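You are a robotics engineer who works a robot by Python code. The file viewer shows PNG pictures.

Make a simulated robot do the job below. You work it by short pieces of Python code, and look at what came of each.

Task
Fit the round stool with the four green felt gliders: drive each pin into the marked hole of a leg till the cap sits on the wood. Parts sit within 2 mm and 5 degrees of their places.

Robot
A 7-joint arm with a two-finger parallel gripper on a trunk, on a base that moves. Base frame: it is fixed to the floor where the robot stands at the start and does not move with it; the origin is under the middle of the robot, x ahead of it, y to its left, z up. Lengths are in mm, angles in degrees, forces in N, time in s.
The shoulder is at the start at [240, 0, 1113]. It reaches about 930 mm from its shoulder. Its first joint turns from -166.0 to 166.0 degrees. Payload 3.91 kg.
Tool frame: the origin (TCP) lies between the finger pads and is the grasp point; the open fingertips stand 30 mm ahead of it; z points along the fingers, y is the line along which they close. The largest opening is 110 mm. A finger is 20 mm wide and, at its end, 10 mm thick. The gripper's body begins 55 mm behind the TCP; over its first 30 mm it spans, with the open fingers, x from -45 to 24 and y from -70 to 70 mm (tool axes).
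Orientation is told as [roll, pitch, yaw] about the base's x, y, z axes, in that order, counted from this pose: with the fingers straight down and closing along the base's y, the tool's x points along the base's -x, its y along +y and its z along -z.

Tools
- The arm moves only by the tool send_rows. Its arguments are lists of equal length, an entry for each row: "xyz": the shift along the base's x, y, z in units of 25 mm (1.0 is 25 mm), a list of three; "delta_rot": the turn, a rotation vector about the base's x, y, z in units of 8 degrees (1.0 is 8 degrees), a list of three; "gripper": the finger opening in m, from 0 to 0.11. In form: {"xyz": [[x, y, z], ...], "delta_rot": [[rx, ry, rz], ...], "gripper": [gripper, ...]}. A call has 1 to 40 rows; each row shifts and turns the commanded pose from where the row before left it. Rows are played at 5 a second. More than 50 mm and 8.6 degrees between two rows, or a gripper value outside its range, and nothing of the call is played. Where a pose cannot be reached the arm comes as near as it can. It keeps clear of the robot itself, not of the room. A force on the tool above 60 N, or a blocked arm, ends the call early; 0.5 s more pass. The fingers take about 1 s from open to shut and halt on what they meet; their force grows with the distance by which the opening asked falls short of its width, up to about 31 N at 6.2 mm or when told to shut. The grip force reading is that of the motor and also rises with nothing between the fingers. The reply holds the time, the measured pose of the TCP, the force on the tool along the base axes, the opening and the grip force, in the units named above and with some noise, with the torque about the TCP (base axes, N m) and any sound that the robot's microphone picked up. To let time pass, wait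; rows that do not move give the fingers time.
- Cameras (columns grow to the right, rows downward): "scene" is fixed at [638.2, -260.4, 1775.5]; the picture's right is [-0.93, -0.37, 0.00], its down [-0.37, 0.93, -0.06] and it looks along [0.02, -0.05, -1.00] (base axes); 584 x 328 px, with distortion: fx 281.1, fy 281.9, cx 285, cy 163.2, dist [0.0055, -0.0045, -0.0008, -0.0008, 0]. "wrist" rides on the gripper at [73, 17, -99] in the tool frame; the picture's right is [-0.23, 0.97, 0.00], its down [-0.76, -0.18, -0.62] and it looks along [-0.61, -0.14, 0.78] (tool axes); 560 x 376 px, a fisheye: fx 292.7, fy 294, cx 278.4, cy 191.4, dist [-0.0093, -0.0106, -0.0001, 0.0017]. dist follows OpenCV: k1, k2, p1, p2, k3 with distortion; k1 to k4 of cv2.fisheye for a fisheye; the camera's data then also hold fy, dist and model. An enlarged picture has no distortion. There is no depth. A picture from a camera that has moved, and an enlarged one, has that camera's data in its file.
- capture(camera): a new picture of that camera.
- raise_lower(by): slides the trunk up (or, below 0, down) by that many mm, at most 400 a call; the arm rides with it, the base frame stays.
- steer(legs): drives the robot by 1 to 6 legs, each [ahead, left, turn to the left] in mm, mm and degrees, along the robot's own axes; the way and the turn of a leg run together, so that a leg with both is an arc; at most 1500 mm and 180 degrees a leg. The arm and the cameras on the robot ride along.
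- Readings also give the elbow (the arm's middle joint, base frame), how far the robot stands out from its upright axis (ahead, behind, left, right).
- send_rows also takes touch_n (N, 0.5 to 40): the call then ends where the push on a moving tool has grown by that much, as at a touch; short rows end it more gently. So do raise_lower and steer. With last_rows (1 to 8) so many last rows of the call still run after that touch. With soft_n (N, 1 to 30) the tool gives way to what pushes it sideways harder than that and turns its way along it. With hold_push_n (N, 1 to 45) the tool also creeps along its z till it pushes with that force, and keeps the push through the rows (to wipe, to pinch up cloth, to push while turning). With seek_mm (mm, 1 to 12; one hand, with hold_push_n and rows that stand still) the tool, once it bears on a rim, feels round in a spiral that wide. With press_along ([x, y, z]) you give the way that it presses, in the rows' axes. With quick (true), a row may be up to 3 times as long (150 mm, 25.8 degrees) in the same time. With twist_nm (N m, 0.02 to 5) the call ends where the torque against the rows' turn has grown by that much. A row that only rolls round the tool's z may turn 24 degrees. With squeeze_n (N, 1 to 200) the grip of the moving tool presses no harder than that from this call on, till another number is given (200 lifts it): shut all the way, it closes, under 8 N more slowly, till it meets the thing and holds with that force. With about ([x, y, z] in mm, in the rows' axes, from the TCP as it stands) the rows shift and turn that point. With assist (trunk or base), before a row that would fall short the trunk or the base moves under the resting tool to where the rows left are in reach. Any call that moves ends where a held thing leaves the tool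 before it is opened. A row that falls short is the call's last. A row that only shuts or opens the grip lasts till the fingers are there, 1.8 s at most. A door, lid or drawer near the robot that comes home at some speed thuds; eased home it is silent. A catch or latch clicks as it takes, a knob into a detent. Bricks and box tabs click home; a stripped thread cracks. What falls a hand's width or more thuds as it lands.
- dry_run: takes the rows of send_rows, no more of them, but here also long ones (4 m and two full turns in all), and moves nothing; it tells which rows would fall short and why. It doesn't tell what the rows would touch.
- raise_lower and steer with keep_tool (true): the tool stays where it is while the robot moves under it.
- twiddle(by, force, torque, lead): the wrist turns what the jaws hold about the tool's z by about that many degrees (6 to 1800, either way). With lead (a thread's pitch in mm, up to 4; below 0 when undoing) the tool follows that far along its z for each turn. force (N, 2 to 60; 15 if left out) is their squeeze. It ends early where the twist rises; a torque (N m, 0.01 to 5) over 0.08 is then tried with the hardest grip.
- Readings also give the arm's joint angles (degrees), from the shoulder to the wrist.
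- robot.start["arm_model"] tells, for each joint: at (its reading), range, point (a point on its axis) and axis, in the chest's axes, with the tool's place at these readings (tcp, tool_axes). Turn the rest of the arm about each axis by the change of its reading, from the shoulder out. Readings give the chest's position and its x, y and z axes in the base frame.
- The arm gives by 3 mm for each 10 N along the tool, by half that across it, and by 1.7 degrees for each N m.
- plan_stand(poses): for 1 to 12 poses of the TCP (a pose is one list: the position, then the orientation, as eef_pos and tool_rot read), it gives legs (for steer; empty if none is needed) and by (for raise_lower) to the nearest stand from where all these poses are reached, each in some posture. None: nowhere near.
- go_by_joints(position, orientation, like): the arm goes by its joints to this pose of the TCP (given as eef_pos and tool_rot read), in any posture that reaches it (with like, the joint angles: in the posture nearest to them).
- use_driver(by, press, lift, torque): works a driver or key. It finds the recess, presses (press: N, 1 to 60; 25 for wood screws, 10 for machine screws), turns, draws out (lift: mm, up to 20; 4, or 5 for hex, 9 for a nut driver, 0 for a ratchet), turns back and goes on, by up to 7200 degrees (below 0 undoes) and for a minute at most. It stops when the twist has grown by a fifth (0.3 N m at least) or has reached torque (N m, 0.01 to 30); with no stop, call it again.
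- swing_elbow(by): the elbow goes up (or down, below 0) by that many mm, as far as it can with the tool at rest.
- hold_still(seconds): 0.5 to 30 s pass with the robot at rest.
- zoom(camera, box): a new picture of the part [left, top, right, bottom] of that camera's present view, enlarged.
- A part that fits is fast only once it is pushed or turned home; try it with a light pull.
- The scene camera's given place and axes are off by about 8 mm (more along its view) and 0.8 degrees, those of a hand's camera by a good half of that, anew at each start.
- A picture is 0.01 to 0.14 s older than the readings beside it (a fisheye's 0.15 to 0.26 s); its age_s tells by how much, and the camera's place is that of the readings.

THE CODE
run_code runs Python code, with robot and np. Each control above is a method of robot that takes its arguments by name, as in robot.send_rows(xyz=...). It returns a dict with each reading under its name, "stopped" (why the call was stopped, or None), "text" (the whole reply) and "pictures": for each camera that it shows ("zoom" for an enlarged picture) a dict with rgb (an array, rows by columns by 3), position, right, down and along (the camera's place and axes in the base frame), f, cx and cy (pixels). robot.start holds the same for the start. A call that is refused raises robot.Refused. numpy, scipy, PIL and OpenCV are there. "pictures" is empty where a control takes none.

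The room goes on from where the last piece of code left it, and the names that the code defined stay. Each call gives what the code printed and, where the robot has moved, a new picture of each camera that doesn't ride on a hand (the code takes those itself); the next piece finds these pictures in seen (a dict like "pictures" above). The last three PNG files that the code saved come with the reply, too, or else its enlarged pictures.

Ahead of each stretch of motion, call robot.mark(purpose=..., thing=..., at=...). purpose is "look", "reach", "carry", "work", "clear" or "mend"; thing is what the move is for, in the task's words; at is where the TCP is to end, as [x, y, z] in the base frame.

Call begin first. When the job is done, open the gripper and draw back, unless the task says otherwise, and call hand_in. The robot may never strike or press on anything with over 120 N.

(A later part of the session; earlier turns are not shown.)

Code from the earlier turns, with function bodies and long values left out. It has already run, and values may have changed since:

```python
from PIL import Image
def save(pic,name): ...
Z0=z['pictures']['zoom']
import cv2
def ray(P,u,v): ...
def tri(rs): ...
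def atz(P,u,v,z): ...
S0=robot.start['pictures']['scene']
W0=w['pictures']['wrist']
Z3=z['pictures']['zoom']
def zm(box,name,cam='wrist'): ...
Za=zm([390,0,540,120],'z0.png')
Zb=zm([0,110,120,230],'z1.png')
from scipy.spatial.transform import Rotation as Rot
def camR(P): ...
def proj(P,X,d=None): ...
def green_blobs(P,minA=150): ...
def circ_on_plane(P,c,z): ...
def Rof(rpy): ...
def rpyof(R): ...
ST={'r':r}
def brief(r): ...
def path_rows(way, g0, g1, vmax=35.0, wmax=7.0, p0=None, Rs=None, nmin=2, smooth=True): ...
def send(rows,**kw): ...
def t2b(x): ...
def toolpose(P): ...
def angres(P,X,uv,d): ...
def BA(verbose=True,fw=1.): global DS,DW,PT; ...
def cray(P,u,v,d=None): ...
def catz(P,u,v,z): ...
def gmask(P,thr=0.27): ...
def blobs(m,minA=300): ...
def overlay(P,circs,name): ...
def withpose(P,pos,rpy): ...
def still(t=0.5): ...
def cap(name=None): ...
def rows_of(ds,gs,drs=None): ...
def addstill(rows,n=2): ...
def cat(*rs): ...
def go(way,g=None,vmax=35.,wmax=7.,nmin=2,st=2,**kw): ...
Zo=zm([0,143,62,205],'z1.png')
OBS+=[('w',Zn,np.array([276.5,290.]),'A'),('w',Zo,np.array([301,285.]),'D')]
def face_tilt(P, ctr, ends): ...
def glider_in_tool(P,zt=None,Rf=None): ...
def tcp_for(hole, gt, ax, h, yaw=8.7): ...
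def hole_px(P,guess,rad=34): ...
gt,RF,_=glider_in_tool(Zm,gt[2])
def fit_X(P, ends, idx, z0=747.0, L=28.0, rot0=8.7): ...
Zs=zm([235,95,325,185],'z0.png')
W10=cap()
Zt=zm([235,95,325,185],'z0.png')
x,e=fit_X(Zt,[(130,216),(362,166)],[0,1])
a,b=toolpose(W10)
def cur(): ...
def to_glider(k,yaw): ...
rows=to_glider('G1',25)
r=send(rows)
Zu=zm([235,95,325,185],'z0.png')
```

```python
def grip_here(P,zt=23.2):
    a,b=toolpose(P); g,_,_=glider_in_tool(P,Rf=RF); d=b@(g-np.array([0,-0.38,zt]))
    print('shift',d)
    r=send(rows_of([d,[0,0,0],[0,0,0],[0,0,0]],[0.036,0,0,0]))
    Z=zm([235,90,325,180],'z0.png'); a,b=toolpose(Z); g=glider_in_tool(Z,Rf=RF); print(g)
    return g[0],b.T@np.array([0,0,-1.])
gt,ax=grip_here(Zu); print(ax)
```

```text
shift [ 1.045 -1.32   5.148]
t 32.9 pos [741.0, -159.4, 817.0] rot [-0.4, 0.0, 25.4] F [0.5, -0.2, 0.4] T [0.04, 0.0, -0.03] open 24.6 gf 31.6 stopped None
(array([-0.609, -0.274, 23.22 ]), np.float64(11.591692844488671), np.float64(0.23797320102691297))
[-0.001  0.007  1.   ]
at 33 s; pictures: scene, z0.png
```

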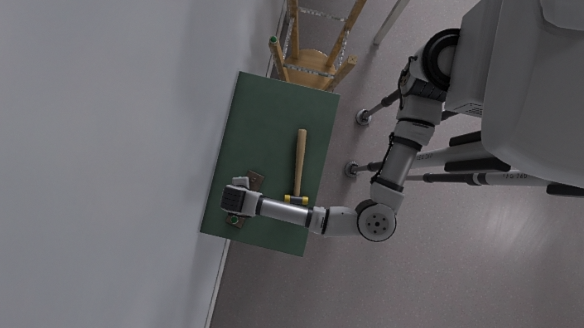

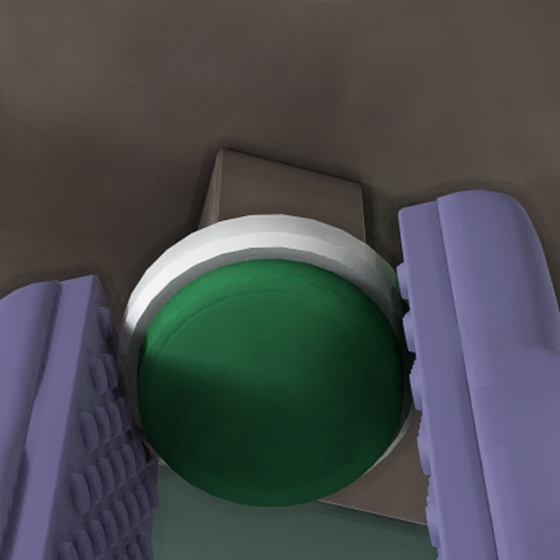

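```python
print('gray table corner',tri([cray(Zo,101,326),cray(Zb,22,361)]))
def carry_to(hole,h=44,yaw=8.7):
    p,R=cur(); T,Rt=tcp_for(np.array(hole),gt,ax,h,yaw)
    robot.mark(purpose='carry',thing='green felt glider',at=T.tolist())
    up=rows_of([[0,0,4],[0,0,10],[0,0,16]],[0]*3)
    d=T-p; d[2]=0; d/=np.linalg.norm(d)
    rest=path_rows([(np.r_[(p+35*d)[:2],868],R),(np.r_[(T-45*d)[:2],850],Rt),(T,Rt)],0,0,vmax=44,p0=p+[0,0,30],Rs=R)
    rows=addstill(cat(up,rest),3); print(len(rows['xyz']),robot.dry_run(**rows)['text']); return rows
rows=carry_to([908.5,-1010,747])
r=send(rows); print(r['joint angles'])
W12=cap('w12.png'); Zv=zm([240,80,330,170],'z0.png')
```

```text
gray table corner (array([  957.315, -1189.786,   674.643]), [0.4, 0.4])
29 every row is in reach
t 38.8 pos [907.3, -1009.1, 815.5] rot [-0.4, 0.0, 8.3] F [-0.2, -0.6, -1.4] T [-0.03, 0.0, 0.02] open 24.6 gf 30.9 stopped None
[15.5, 80.7, 90.1, 63.2, 98.3, 85.4, 101.3]
camtool [  907.56 -1008.87   815.09] [-0.36  0.01  8.4 ]
at 39 s; pictures: scene, w12.png, z0.png
```

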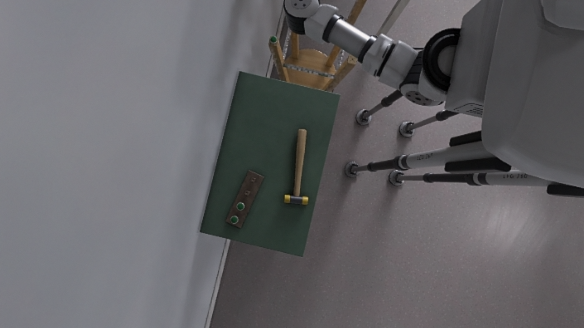

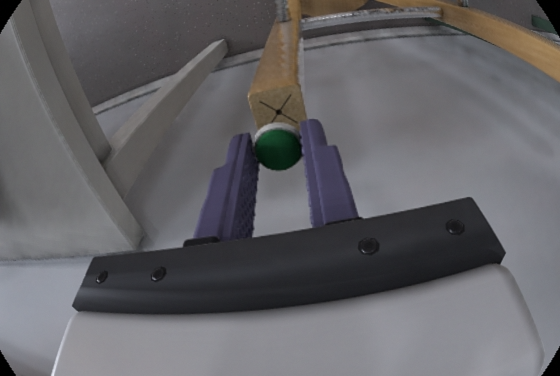

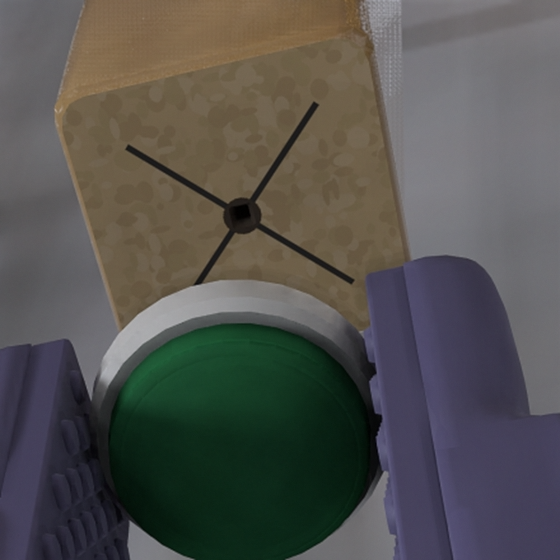

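```python
def offset(P,ends,idx,guess):
    x,e=fit_X(P,ends,idx); uv,st=hole_px(P,guess,30); h=catz(P,*uv,x[2])
    a,b=toolpose(P); g=glider_in_tool(P,Rf=RF)[0]; G=a+b@g; tip=G+b@ax*20
    print('X',x,round(e,2),'hole',h,'glider in tool',g,'felt',G,'hole-tip',h-tip); return h,G,tip,uv
h,G,tip,uv=offset(Zv,[(126.5,147),(317,102.5),(353,282)],[0,1,2],(242,215))
OBS.append(('w',Zv,uv,'D'))
Zw=zm([500,0,560,60],'z1.png')
```

```text
X [  905.723 -1008.813   748.354     8.542] 0.63 hole [  905.642 -1008.924   748.354] glider in tool [-1.029 -0.348 24.04 ] felt [  908.641 -1009.211   791.055] hole-tip [ -3.008   0.27  -22.701]
at 39 s; pictures: z1.png
```

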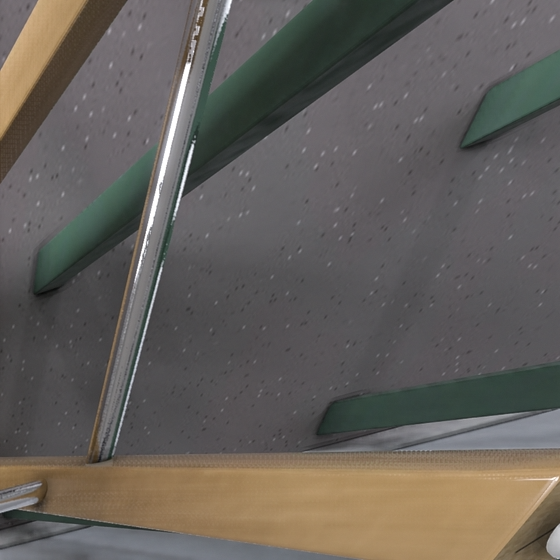

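```python
def lower(dx,dy,h0,T):
    robot.mark(purpose='carry',thing='green felt glider',at=T)
    f=h0-25
    ds=[[dx*.6,dy*.6,-f*.3],[dx*.4,dy*.4,-f*.3],[0,0,-f*.25],[0,0,-f*.15]]+[[0,0,-1.5]]*8
    r=send(rows_of(ds,[0]*len(ds)),touch_n=5)
    Z=zm([235,90,325,180],'z0.png'); return Z
Zx=lower(-2.6,0.1,43.5,[905,-1009,788])
```

```text
t 41.8 pos [905.7, -1008.0, 789.5] rot [-0.4, 0.0, 8.3] F [-0.5, 0.1, -0.8] T [0.0, -0.01, 0.0] open 24.6 gf 30.9 stopped stopped in row 12: the force on the tool changed by as much as was asked; the commanded pose now lies on the row's line, as far along as the tool got
at 42 s; pictures: scene, z0.png
```

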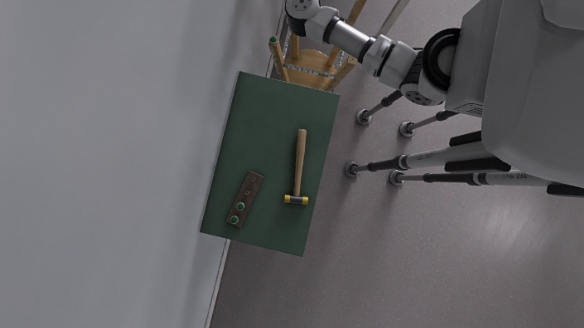

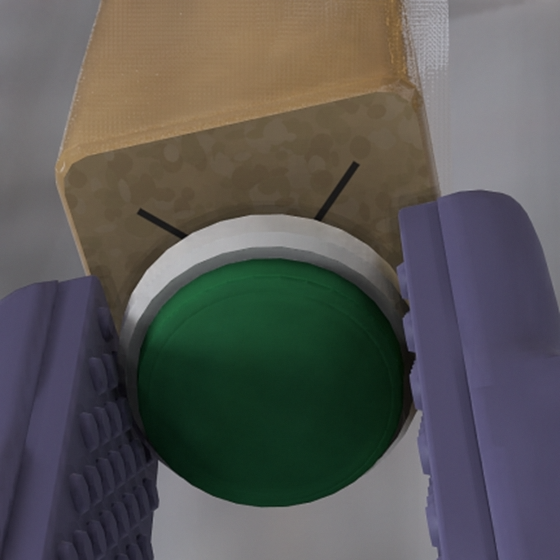

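```python
def rel(P,ends):
    x,e=fit_X(P,ends,[0,1]); a,b=toolpose(P); g=glider_in_tool(P,Rf=RF)[0]; g1=glider_in_tool(P,zt=gt[2])[0]
    print('X',x,'g',g,'felt-hole',a+b@g-x[:3],a+b@g1-x[:3]); return a+b@g1-x[:3]
d=rel(Zx,[(138,211),(357.5,162.5)])
if np.hypot(*d[:2])<1.3:
    robot.mark(purpose='work',thing='green felt glider',at=[905.5,-1008.5,780])
    r=send(rows_of([[0,0,0]]*10,[0]*10),hold_push_n=43); print(r['text'])
    Zy=zm([235,90,325,180],'z0.png')
```

```text
X [  905.32  -1008.199   747.936     8.687] g [-0.75  -0.329 23.544] felt-hole [ 1.062 -0.227 16.201] [ 0.872 -0.209 16.525]
t 44.0 pos [905.5, -1008.4, 780.0] rot [-0.3, -0.2, 8.4] F [-1.0, 3.0, 41.8] T [0.39, 0.27, -0.02] open 24.6 gf 31.2 stopped None
time: 44.0
eef_pos: [905.5, -1008.4, 780.0]
tool_rot: [-0.3, -0.2, 8.4]
contact_force: [-1.0, 3.0, 41.8]
mean force: [-0.78, 3.22, 28.51]
torque: [0.39, 0.27, -0.02]
opening: 24.6
gripper_force: 31.2
joint angles: [16.8, 77.9, 91.9, 60.2, 99.6, 82.2, 102.5]
elbow: [747.2, -688.2, 1033.5]
joints allow a turn about the tool's z of: [70.0, -280.0]
trunk travel left (down, up): [-626.0, 56.0]
robot x, y, heading: [169.7, -642.2, 9.0]
stands out: [719.0, 340.0, 340.0, 532.0]
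chest position: [303.0, -617.9, 1111.2]
chest axes: [[0.9884, 0.1522, 0.0032], [-0.1522, 0.9884, -0.0024], [-0.0035, 0.0019, 1.0]]
at 44 s; pictures: scene, z0.png
```

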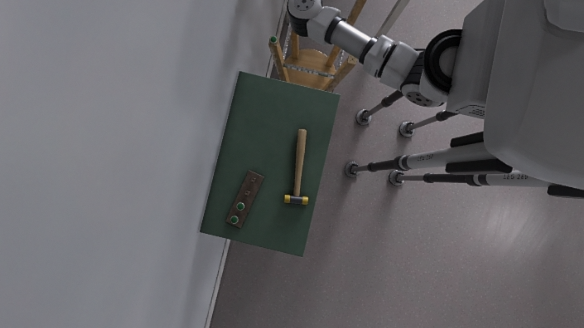

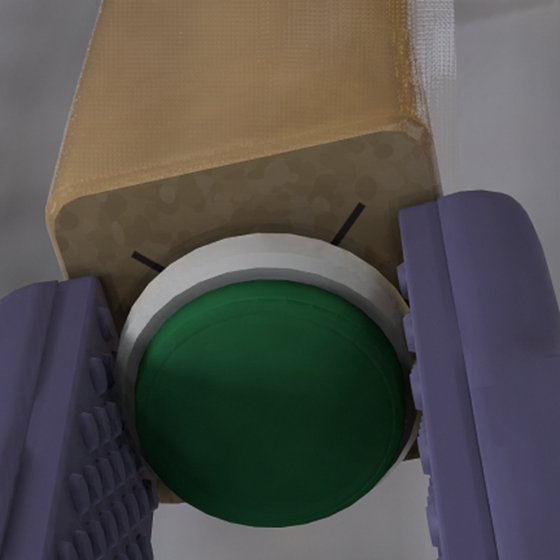

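```python
d=rel(Zy,[(133,253.5),(362,204)])
print(glider_in_tool(Zy,zt=20.1),glider_in_tool(Zt,zt=20.1))
robot.mark(purpose='clear',thing='green felt glider',at=[905.5,-1008.4,781])
r=send(rows_of([[0,0,0]]*4,[0]*4),hold_push_n=2)
Zy2=zm([235,90,325,180],'z0.png')
```

```text
X [  905.183 -1008.912   746.899     8.681] g [-1.215 -0.46  21.024] felt-hole [ 1.375 -0.371 10.7  ] [ 2.702 -0.488  8.508]
(array([-0.672, -0.334, 20.1  ]), np.float64(11.505190415498276), np.float64(0.19027288382773236)) (array([ 0.066, -0.401, 20.1  ]), np.float64(11.571416225304088), np.float64(0.2294342663780819))
t 45.0 pos [905.5, -1008.5, 780.1] rot [-0.3, -0.1, 8.4] F [3.1, 0.4, 2.7] T [0.1, -0.01, 0.0] open 24.6 gf 31.2 stopped None
at 45 s; pictures: scene, z0.png
```

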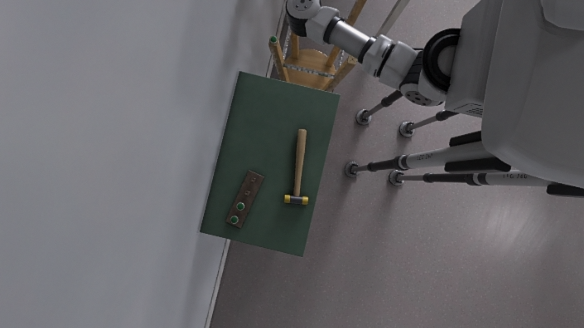

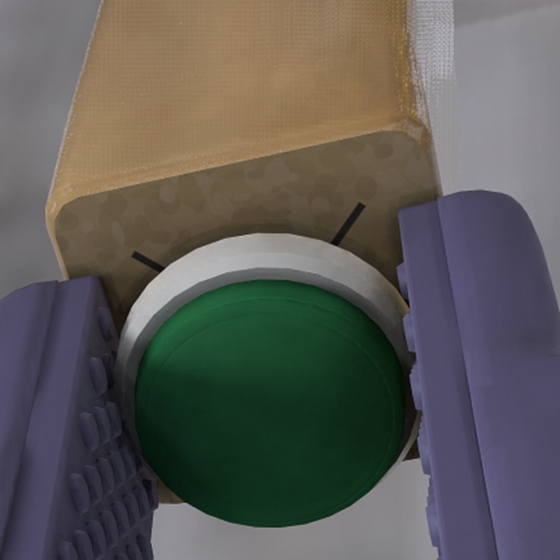

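```python
PT['G2']=PT['G2']+[0,0,1.5]; PT['G3']=PT['G3']+[0,0,1.0]
rows=to_glider('G2',28); print(len(rows['xyz'])); print(robot.dry_run(**rows)['text'])
r=send(rows); print(r['joint angles'])
Zu=zm([235,90,325,180],'z0.png')
print(glider_in_tool(Zu,Rf=RF))
```

```text
33
every row is in reach
t 52.2 pos [741.1, -108.1, 815.5] rot [-0.2, 0.1, 28.0] F [-0.1, 0.1, 0.3] T [0.04, 0.02, 0.01] open 40.2 gf 0.1 stopped None
[-86.0, 84.5, 96.0, 77.5, 93.9, 83.0, 168.8]
(array([-1.823, -2.704, 21.222]), np.float64(11.591692844488671), np.float64(0.2596198644029101))
at 52 s; pictures: scene, z0.png
```

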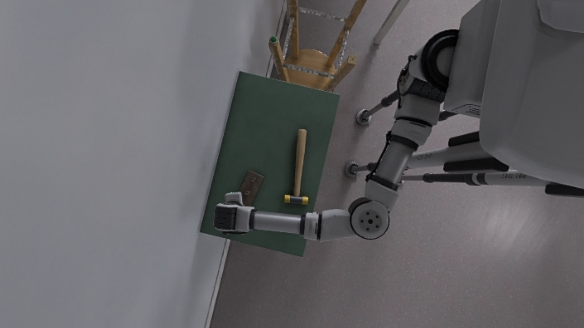

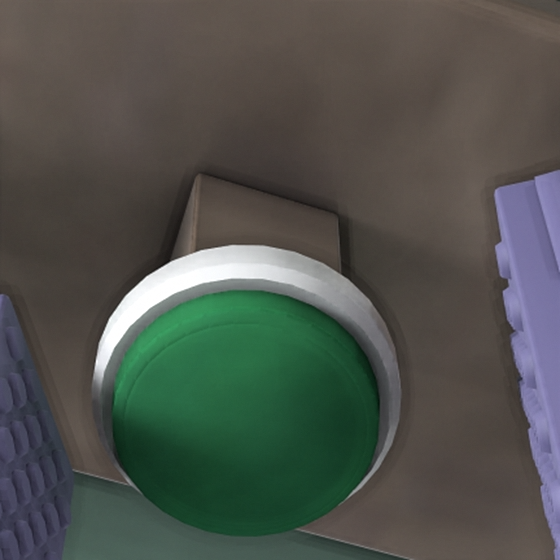

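```python
gt,ax=grip_here(Zu,22.5)
assert 23<ST['r']['opening']<26 and abs(gt[0])<2
rows=carry_to([608.1,-1051.6,748])
r=send(rows); print(r['joint angles'])
W13=cap('w12.png'); Zv=zm([240,80,330,170],'z1.png')
```

```text
shift [ 2.702 -1.191  1.281]
t 53.5 pos [744.1, -110.6, 817.6] rot [-0.2, 0.1, 28.0] F [-0.3, -0.5, -0.2] T [0.01, 0.03, 0.0] open 24.3 gf 31.0 stopped None
(array([-0.011, -0.299, 22.318]), np.float64(11.591692844488673), np.float64(0.2392972944089771))
31 would fall short: row 17 (row 17: joint 4 at its end (1 is at the shoulder); short by 43.0 mm and 1.0 degrees; another posture of the arm reaches the last pose; with assist the robot looks for a place from which the rows are in reach)
t 57.4 pos [673.2, -616.0, 858.8] rot [0.2, 0.4, 17.4] F [0.1, -0.6, -0.5] T [0.0, -0.04, 0.02] open 24.3 gf 31.4 stopped None
[-62.8, 84.5, 97.5, 146.6, 98.8, 90.7, 87.2]
camtool [ 672.43 -615.31  857.25] [ 0.21  0.47 17.47]
at 57 s; pictures: scene, z0.png, w12.png, z1.png
```

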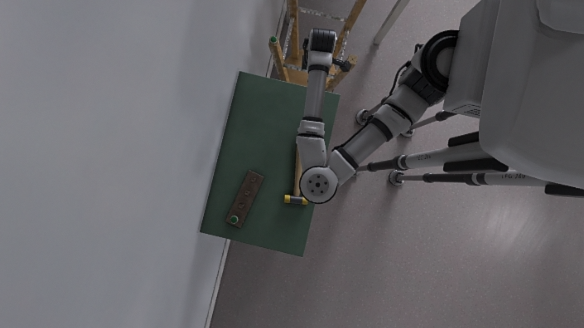

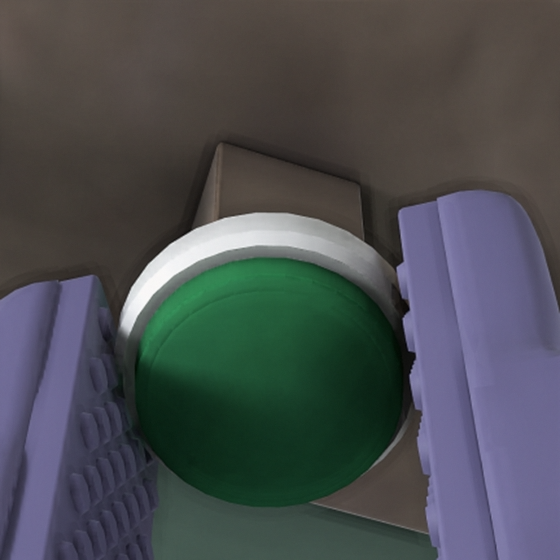

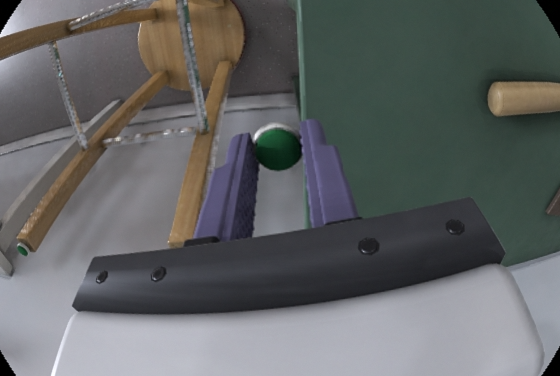

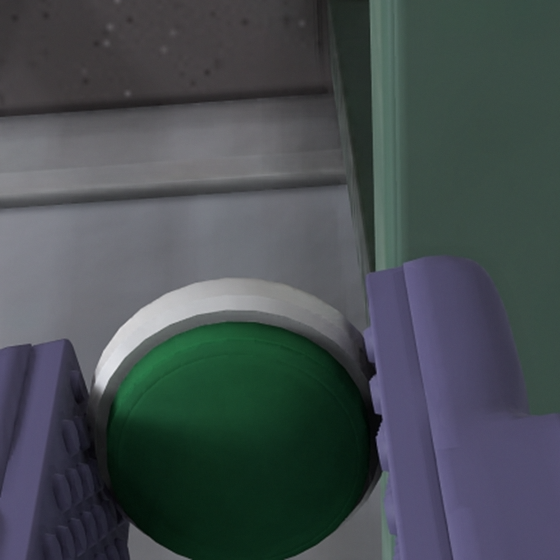

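```python
Zd1=zm([0,222,56,278],'z0.png')
def ok(rows):
    t=robot.dry_run(**rows)['text']; print(len(rows['xyz']),t); return t.startswith('every row')
T,Rt=tcp_for(np.array([608.1,-1051.6,748]),gt,ax,44,8.7)
rows=addstill(path_rows([([695,-700,858],Rof([0,0,14])),([690,-820,855],Rof([0,0,11])),([625,-1010,846],Rt),(T,Rt)],0,0,vmax=44),3)
if ok(rows):
    robot.mark(purpose='carry',thing='green felt glider',at=T.tolist())
    r=send(rows); print(r['joint angles'])
    W13=cap('w12.png'); Zv=zm([240,80,330,170],'z1.png')
```

```text
16 every row is in reach
t 60.6 pos [608.4, -1053.1, 813.2] rot [-0.2, -0.3, 8.9] F [0.7, -0.4, 0.3] T [0.02, -0.03, -0.02] open 24.3 gf 30.5 stopped None
[21.4, 76.3, 93.3, 103.5, 104.5, 90.0, 54.6]
camtool [  608.8  -1052.47   812.34] [-0.18 -0.3   8.95]
at 61 s; pictures: scene, z0.png, w12.png, z1.png
```

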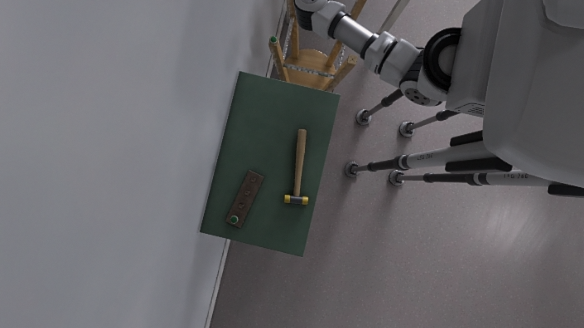

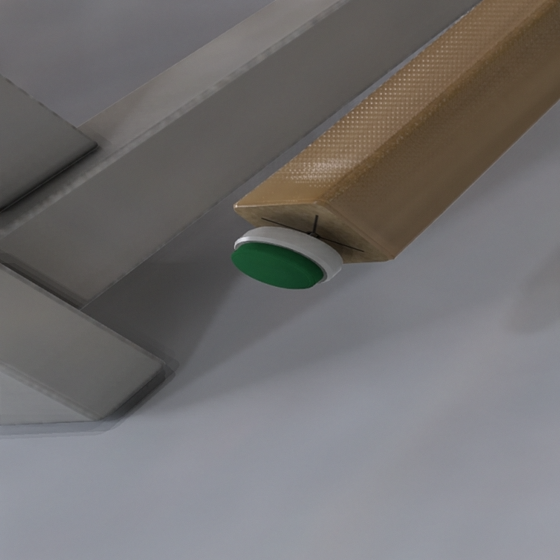

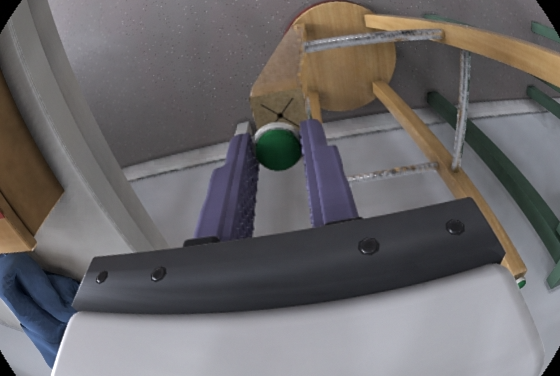

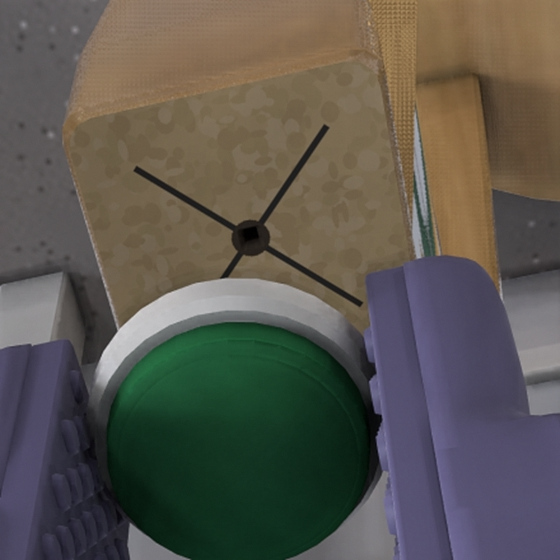

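```python
Zside=zm([0,100,160,330],'z2.png'); ZA1=zm([492,250,552,310],'z1.png')
h,G,tip,uv=offset(Zv,[(135,168.5),(327,126),(362,304)],[0,1,2],(250,237))
OBS.append(('w',Zv,uv,'C')); hC=h
a,b=toolpose(Zv); G=a+b@glider_in_tool(Zv,zt=gt[2])[0]; dd=h-(G+b@ax*20); print(dd,G[2]-h[2])
Zx=lower(dd[0],dd[1],G[2]-h[2],[h[0],h[1],788])
```

```text
X [  608.752 -1051.379   747.952     8.661] 0.15 hole [  608.671 -1051.499   747.952] glider in tool [-0.492 -0.351 23.211] felt [  609.47  -1052.797   789.131] hole-tip [ -0.929   1.306 -21.18 ]
[ -0.401   1.266 -22.07 ] 42.06951894808435
t 63.7 pos [608.8, -1050.7, 788.9] rot [-0.3, -0.3, 8.9] F [0.5, -1.5, 0.6] T [-0.04, -0.02, 0.01] open 24.3 gf 31.1 stopped stopped in row 12: the force on the tool changed by as much as was asked; the commanded pose now lies on the row's line, as far along as the tool got
at 64 s; pictures: scene, z2.png, z1.png, z0.png
```

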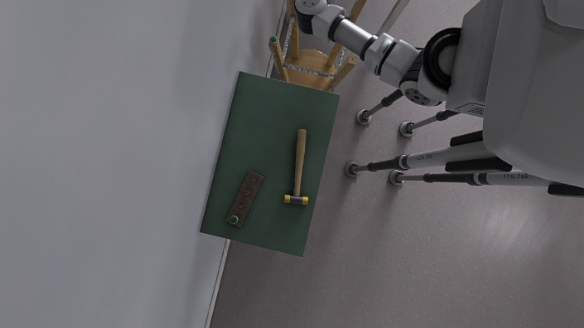

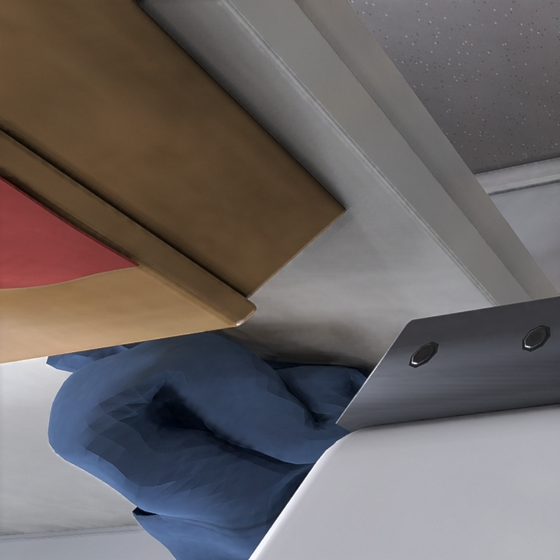

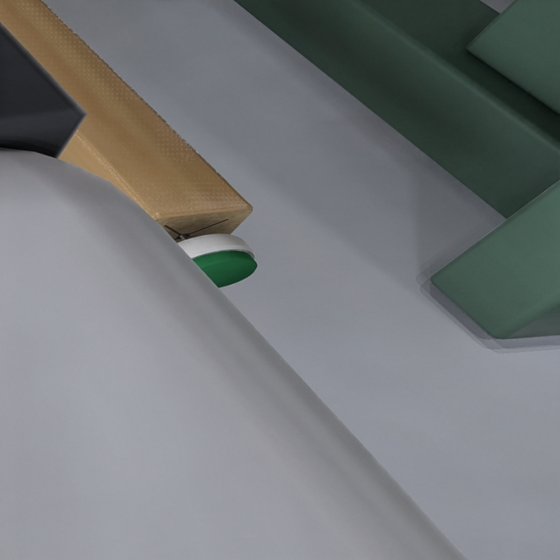

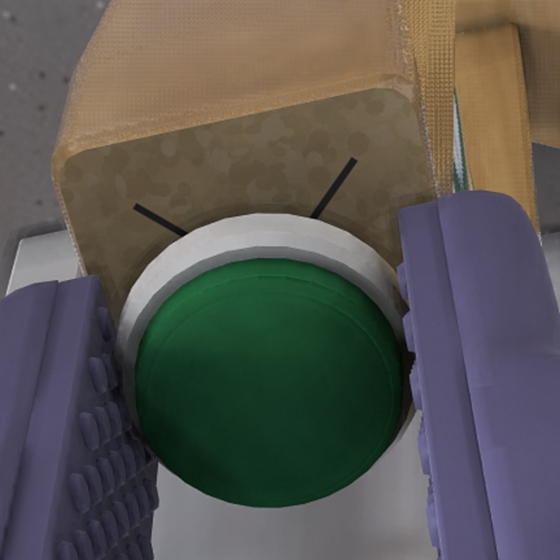

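```python
d=rel(Zx,[(135,206),(355,159.5)])
if np.hypot(*d[:2])<1.3:
    robot.mark(purpose='work',thing='green felt glider',at=[608.7,-1051,782])
    r=send(rows_of([[0,0,0]]*9,[0]*9),hold_push_n=32)
    Zy=zm([235,90,325,180],'z0.png'); print(glider_in_tool(Zy,Rf=RF))
    robot.mark(purpose='clear',thing='green felt glider',at=[608.7,-1051,782])
    r=send(rows_of([[0,0,0]]*4,[0]*4),hold_push_n=2)
    Zside2=zm([0,100,160,330],'z2.png'); W14=cap('w12.png')
```

```text
X [  608.55  -1051.553   749.227     8.637] g [-0.336 -0.345 22.86 ] felt-hole [ 0.835 -0.05  17.203] [ 0.514 -0.025 17.744]
t 65.6 pos [608.5, -1051.4, 781.3] rot [-0.5, -0.5, 8.8] F [0.8, 3.0, 29.5] T [0.02, -0.02, -0.02] open 24.3 gf 31.2 stopped None
(array([-0.248, -0.35 , 21.308]), np.float64(11.591692844488671), np.float64(0.23358800035271415))
t 66.6 pos [608.5, -1051.4, 781.3] rot [-0.6, -0.4, 8.9] F [0.9, -2.0, 1.1] T [-0.09, -0.04, -0.03] open 24.3 gf 30.6 stopped None
camtool [  608.17 -1051.     780.43] [-0.48 -0.3   8.86]
at 67 s; pictures: scene, z0.png, z2.png, w12.png
```

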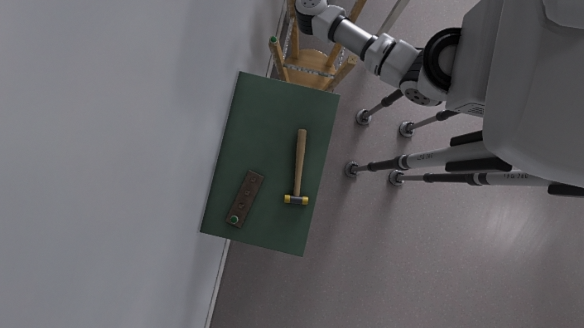

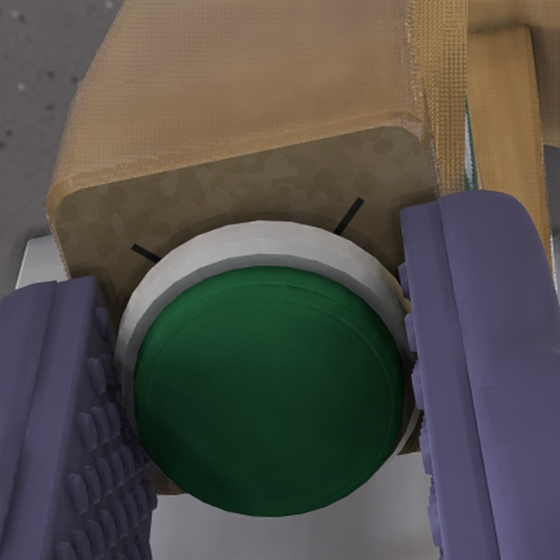

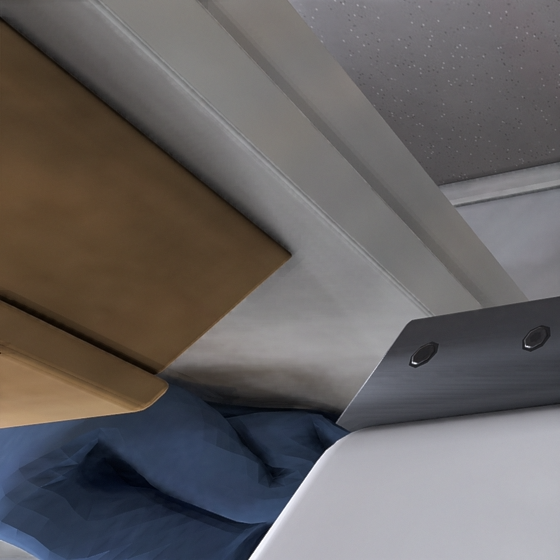

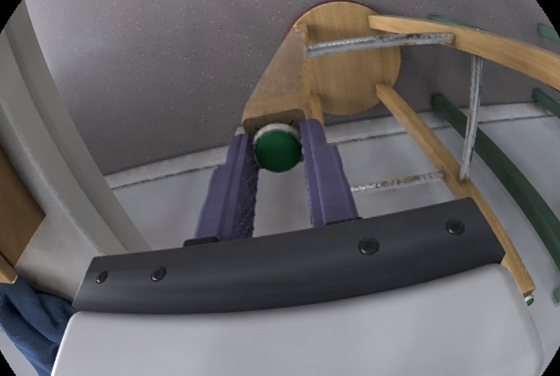

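```python
uu=np.array([np.cos(np.radians(8.6)),np.sin(np.radians(8.6)),0]); vv=np.array([-uu[1],uu[0],0])
def uvz(X): X=np.array(X); return np.array([X@uu,X@vv,X[2]]).round(0)
for nm,a_,b_ in (('box bottom corner',(346,210),(293,256)),('lid corner',(256,308),(168,385)),('lid corner2',(237,327),(143,411))):
    X,e=tri([cray(Zside,*a_),cray(Zside2,*b_)]); print(nm,X,e,uvz(X))
HA=np.array([862.5,-711.2,748]);HD=np.array([905.4,-1008.6,748]);HC=np.array([608.6,-1051.4,748]);HB=HA+HC-HD
for n,X in zip('ABCD',(HA,HB,HC,HD)): print(n,X,uvz(X))
print('gray corner',uvz([957,-1190,675]),'green',[uvz(X) for X in ([473.9,-26.9,735],[855,33,735],[948,-572,735],[563.6,-630,735])])
for zz in (730,745): print([uvz(catz(Zside,*p_,zz)) for p_ in ((230,0),(480,300))])
AM=robot.start['arm_model']
q0=np.array(AM['at']);PTS=np.array(AM['point']);AX=np.array(AM['axis']);AX=AX/np.linalg.norm(AX,axis=1)[:,None];RNG=np.array(AM['range'])
def fk(q):
    R=np.eye(3);t=np.zeros(3);pts=[]
    for i in range(7):
        pts.append(R@PTS[i]+t)
        Ri=Rot.from_rotvec(AX[i]*np.radians(q[i]-q0[i])).as_matrix()
        t=R@(PTS[i]-Ri@PTS[i])+t; R=R@Ri
    return R@np.array(AM['tcp'])+t,R@np.array(AM['tool_axes']).T,np.array(pts)
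r=ST['r']; C=np.array(r['chest axes']).T; c0=np.array(r['chest position'])
p_,R_,pts=fk(np.array(r['joint angles'])); print(c0+C@p_,rpyof(C@R_),r['eef_pos'],c0+C@pts[3],r['elbow'])
# mallet
def satz(P,u,v,z):
    o,d=cray(P,u,v,DS); return o+d*(z-o[2])/d[2]
for nm,a_,b_ in (('head ctr',(485,162),(191,125)),('face in',(430,157),(180,250)),('face out',(539,167),(203,12))):
    print(nm,tri([cray(Z0,*a_,DS),cray(Za,*b_)]))
print('table corners',tri([cray(S0,303,256,DS),cray(W0,101,5)]),tri([cray(S0,200,232,DS),cray(W0,227,217)]))
print([satz(Z3,*p_,760).round(1) for p_ in ((238,271),(319,278),(279,274),(280.5,260),(291,160),(299.5,32))])
```

```text
box bottom corner [  647.762 -1239.849   756.621] [0.2, 0.2] [  455. -1323.   757.]
lid corner [  650.487 -1235.827   813.721] [0.4, 0.4] [  458. -1319.   814.]
lid corner2 [  651.769 -1236.963   821.5  ] [0.3, 0.3] [  459. -1321.   821.]
A [ 862.5 -711.2  748. ] [ 746. -832.  748.]
B [ 565.7 -754.   748. ] [ 447. -830.  748.]
C [  608.6 -1051.4   748. ] [  445. -1131.   748.]
D [  905.4 -1008.6   748. ] [  744. -1133.   748.]
gray corner [  768. -1320.   675.] green [array([465., -97., 735.]), array([850., -95., 735.]), array([ 852., -707.,  735.]), array([ 463., -707.,  735.])]
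[array([  366., -1319.,   730.]), array([  557., -1329.,   730.])]
[array([  366., -1303.,   745.]), array([  542., -1311.,   745.])]
[  610.168 -1051.137   779.98 ] [-0.453 -0.293  8.881] [608.5, -1051.4, 781.3] [ 734.913 -711.525 1008.551] [734.7, -711.8, 1009.4]
head ctr (array([ 567.997, -202.476,  773.264]), [3.4, 3.4])
face in (array([ 610.902, -188.58 ,  771.293]), [0.2, 0.2])
face out (array([ 531.581, -211.937,  770.194]), [0.2, 0.2])
table corners (array([473.869, -20.45 , 741.604]), [2.2, 2.2]) (array([847.389,  35.867, 744.16 ]), [1.9, 1.9])
[array([ 610.6, -187.5,  760. ]), array([ 530.1, -211.8,  760. ]), array([ 570. , -200.3,  760. ]), array([ 573.9, -214.3,  760. ]), array([ 601.9, -314.7,  760. ]), array([ 643. , -442.7,  760. ])]
at 67 s; pictures: none, as the robot has not moved
```

```python
d=rel(Zy,[(133,245.5),(361,199)])
robot.mark(purpose='work',thing='green felt glider',at=[608.5,-1051.4,788])
r=send(rows_of([[0,0,0],[0,0,7],[0,0,10],[0,0,0],[0,0,0]],[0.034,0.034,0.034,0,0]))
Zp0=zm([235,90,325,180],'z0.png')
r=send(rows_of([[0,0,0]]*10,[0]*10),hold_push_n=45); print(r['text'])
Zp1=zm([235,90,325,180],'z1.png')
```

```text
X [  609.065 -1051.583   747.197     8.576] g [-0.248 -0.35  21.308] felt-hole [ 0.322 -0.215 11.721] [ 0.929 -0.269 10.718]
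t 69.2 pos [609.1, -1049.8, 796.2] rot [-0.1, -0.2, 8.8] F [0.1, 0.3, -0.6] T [0.01, -0.01, 0.02] open 0.1 gf 22.3 stopped None
t 71.7 pos [608.5, -1050.3, 790.1] rot [-0.3, -0.3, 9.0] F [0.3, 5.2, 40.5] T [0.25, 0.12, -0.02] open 0.1 gf 22.3 stopped None
time: 71.7
eef_pos: [608.5, -1050.3, 790.1]
tool_rot: [-0.3, -0.3, 9.0]
contact_force: [0.3, 5.2, 40.5]
mean force: [0.32, 4.03, 34.35]
torque: [0.25, 0.12, -0.02]
opening: 0.1
gripper_force: 22.3
joint angles: [21.1, 74.5, 95.4, 102.4, 106.5, 88.2, 55.4]
elbow: [738.0, -710.3, 1016.4]
joints allow a turn about the tool's z of: [120.0, -240.0]
trunk travel left (down, up): [-628.0, 54.0]
robot x, y, heading: [169.7, -642.2, 9.0]
stands out: [623.0, 340.0, 340.0, 528.0]
chest position: [303.2, -617.6, 1114.6]
chest axes: [[0.9883, 0.1522, 0.0016], [-0.1522, 0.9883, -0.0024], [-0.002, 0.0021, 1.0]]
heard: snap
at 72 s; pictures: scene, z0.png, z1.png
```

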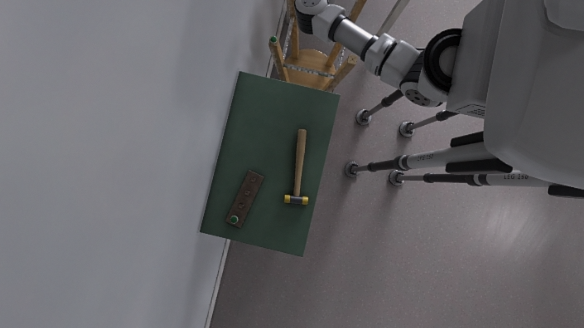

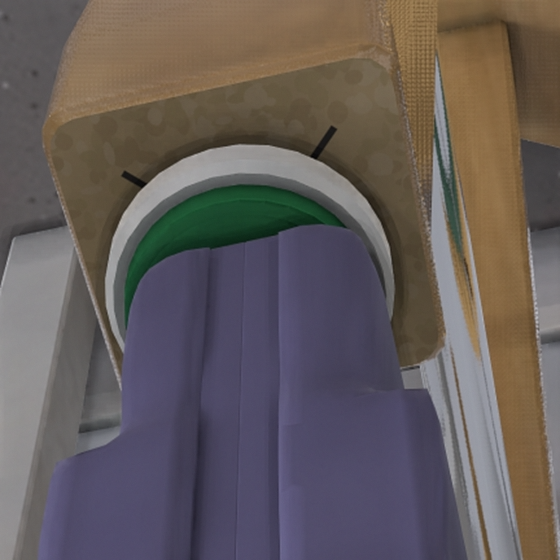

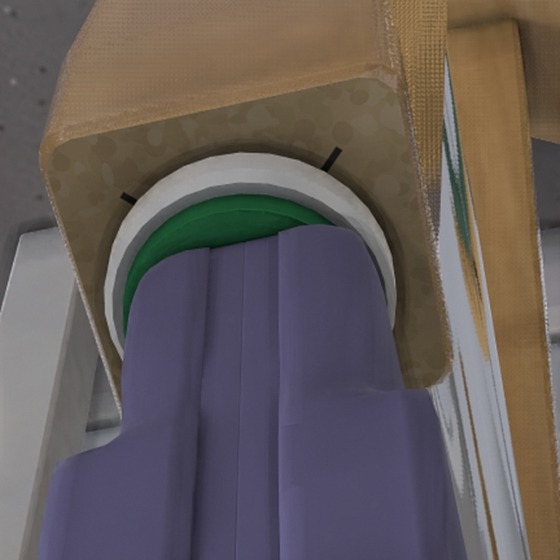

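```python
def overlay2(P,circs,name,k=2,box=None):
    im=cv2.resize(np.asarray(P['rgb']).astype('uint8'),None,fx=k,fy=k,interpolation=cv2.INTER_CUBIC)
    th=np.linspace(0,2*np.pi,48)
    for c,rr,col in circs:
        pts=(proj(P,c+rr*np.c_[np.cos(th),np.sin(th),0*th],DW)+0.5)*k-0.5
        for u,v in pts: cv2.circle(im,(int(round(u)),int(round(v))),1,col,-1)
    if box: im=im[box[1]*k:box[3]*k,box[0]*k:box[2]*k]
    Image.fromarray(im).save(name)
o,d_=cray(Zd1,314,233.5); hD=o+d_*((HD-o)@d_); print(hD)
overlay2(Zd1,[(hD,14,(255,0,255)),(hD+[0,0,5],13.2,(0,255,255)),(hD+[0,0,9.5],13.2,(255,255,0)),(hD+[0,0,12.5],11,(255,0,0))],'z0.png',5,(215,185,385,305))
overlay2(Zd1,[],'z1.png',5,(215,185,385,305))
x,e=fit_X(Zp1,[(122,195),(340,149)],[0,1]); print(x,e); a,b=toolpose(Zp1); print('fingertips above wood',(a+b@[0,0,30])-x[:3])
x0,e=fit_X(Zp0,[(123,174),(334,127)],[0,1]); print(x0,e); a,b=toolpose(Zp0); print('fingertips above wood',(a+b@[0,0,30])-x0[:3])
overlay2(Zp1,[(x[:3],13.2,(0,255,255)),(x[:3]+[0,0,4.5],13.2,(255,255,0)),(x[:3]+[0,0,7.5],11,(255,0,0))],'z2.png',2,(60,80,460,400))
```

```text
[  904.989 -1008.439   747.121]
[  609.682 -1050.591   747.326     8.574] 0.3783946152438453
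fingertips above wood [ 0.799  1.455 11.828]
[  608.845 -1052.144   747.2       8.786] 0.25826530253523217
fingertips above wood [ 0.389  1.733 17.545]
at 72 s; pictures: z0.png, z1.png, z2.png
```

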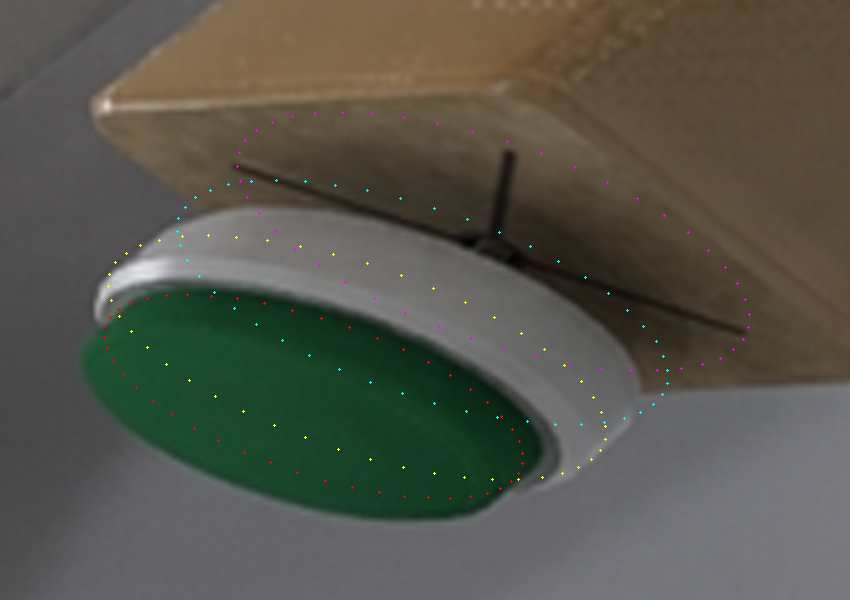

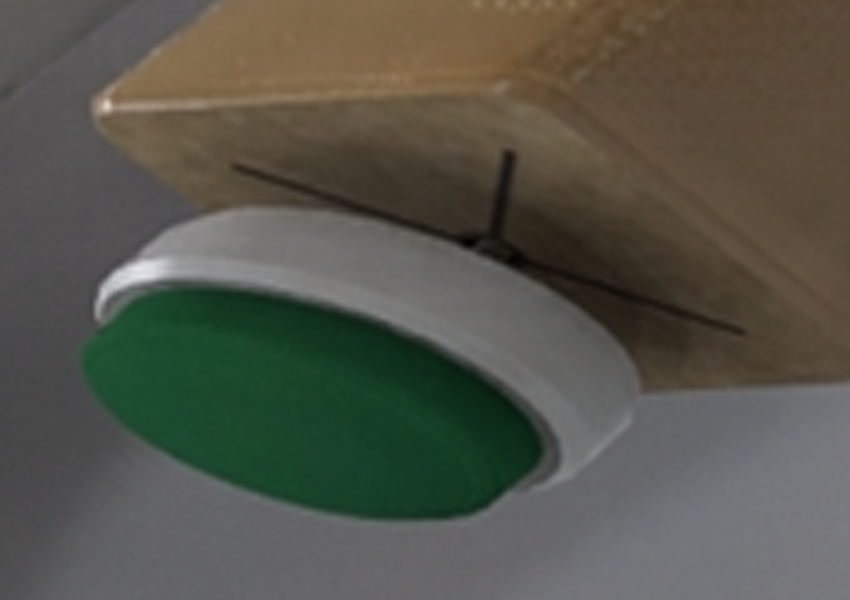

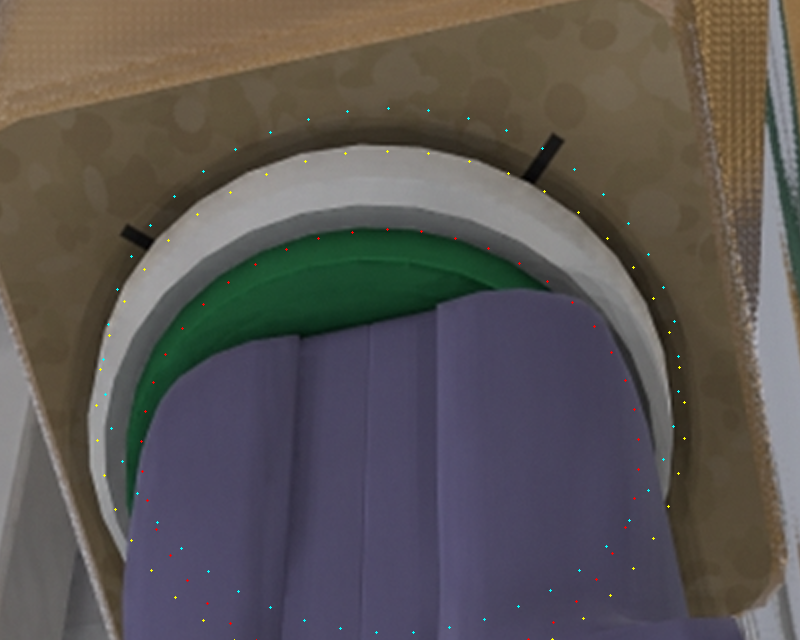

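```python
r=send(rows_of([[0,0,-1.5]]*3+[[0,0,0]]*3,[0]*6)); print(r['text'])
Zp2=zm([235,90,325,180],'z1.png')
```

```text
t 73.0 pos [610.0, -1050.8, 788.6] rot [-0.3, -0.3, 8.8] F [1.1, 6.9, 48.5] T [0.18, 0.04, 0.0] open 0.1 gf 22.2 stopped None
time: 73.0
eef_pos: [610.0, -1050.8, 788.6]
tool_rot: [-0.3, -0.3, 8.8]
contact_force: [1.1, 6.9, 48.5]
mean force: [-0.17, 6.85, 47.55]
torque: [0.18, 0.04, 0.0]
opening: 0.1
gripper_force: 22.2
joint angles: [21.0, 74.4, 95.5, 102.4, 106.7, 88.0, 55.4]
elbow: [738.0, -710.3, 1016.4]
joints allow a turn about the tool's z of: [120.0, -240.0]
trunk travel left (down, up): [-628.0, 54.0]
robot x, y, heading: [169.7, -642.2, 9.0]
stands out: [622.0, 340.0, 340.0, 528.0]
chest position: [302.9, -617.3, 1114.7]
chest axes: [[0.9883, 0.1522, 0.0019], [-0.1522, 0.9883, -0.0028], [-0.0023, 0.0025, 1.0]]
at 73 s; pictures: scene, z1.png
```

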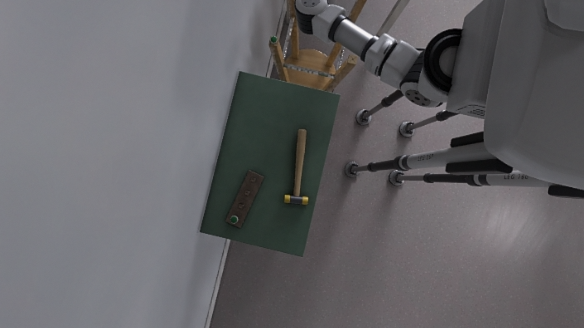

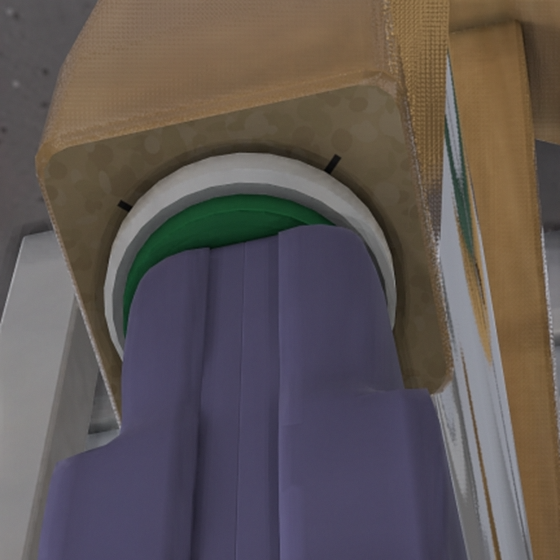

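```python
r=send(rows_of([[0,0.4,-1.2]]*3+[[0,0,0]]*3,[0]*6)); print(r['mean force'], r['text'].split('\n')[-1])
Zp3=zm([235,90,325,180],'z1.png')
def track(Pa,Pb,c,h=22):
    A=np.asarray(Pa['rgb']).astype(np.float32).mean(2);B=np.asarray(Pb['rgb']).astype(np.float32).mean(2)
    u,v=c; T=A[v-h:v+h,u-h:u+h]; S=B[max(0,v-h-40):v+h+40,u-h-25:u+h+25]
    m=cv2.matchTemplate(S,T,cv2.TM_CCOEFF_NORMED); m=cv2.resize(m,None,fx=10,fy=10,interpolation=cv2.INTER_CUBIC)
    _,q,_,(x,y)=cv2.minMaxLoc(m); return np.round([(x+.5)/10-.5-25,(y+.5)/10-.5-(v-h-max(0,v-h-40)),q],2)
for Pa,Pb,c in ((Zp1,Zp2,(250,122)),(Zp2,Zp3,(250,128))):
    print(track(Pa,Pb,c,20),track(Pa,Pb,(385,85),20),track(Pa,Pb,(55,150),20))
```

```text
t 74.3 pos [610.1, -1050.5, 788.4] rot [-0.6, -0.2, 8.9] F [0.2, 6.3, 53.4] T [0.16, 0.1, 0.0] open 0.1 gf 21.6 stopped None
[-1.57, 5.87, 53.61] chest axes: [[0.9883, 0.1522, 0.0022], [-0.1522, 0.9883, -0.0031], [-0.0027, 0.0027, 1.0]]
[-1.55  6.75  0.94] [-0.45  7.25  0.89] [-3.45  7.75  0.96]
[-0.55  0.45  0.99] [-0.55  0.25  0.9 ] [-0.45  0.35  0.98]
at 74 s; pictures: scene, z1.png
```

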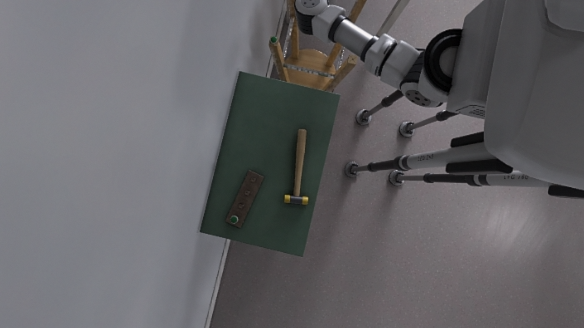

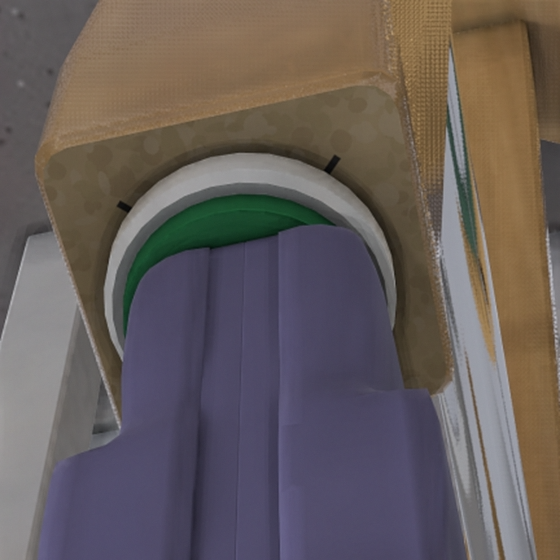

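```python
x,e=fit_X(Zp3,[(118.5,203),(338.5,156.5)],[0,1]); print(x,e); a,b=toolpose(Zp3); print('fingertips above wood',(a+b@[0,0,30])-x[:3])
overlay2(Zp3,[(x[:3],13.2,(0,255,255)),(x[:3]+[0,0,2],13.2,(255,255,0)),(x[:3]+[0,0,4.7],11.5,(255,0,0))],'z2.png',2,(60,80,460,400))
robot.mark(purpose='clear',thing='green felt glider',at=[609,-1051,795])
r=send(rows_of([[0,0,0]]*4,[0]*4),hold_push_n=2)
Zp4=zm([235,90,325,180],'z1.png'); print(track(Zp3,Zp4,(250,128),20))
```

```text
[  608.504 -1052.279   746.575     8.679] 0.06320718528031044
fingertips above wood [0.938 1.687 9.886]
t 75.3 pos [610.3, -1050.4, 788.8] rot [-0.3, -0.1, 8.8] F [0.9, -1.3, 2.2] T [-0.02, -0.04, -0.01] open 0.1 gf 22.1 stopped None
[-0.65 -1.45  0.99]
at 75 s; pictures: scene, z2.png, z1.png
```

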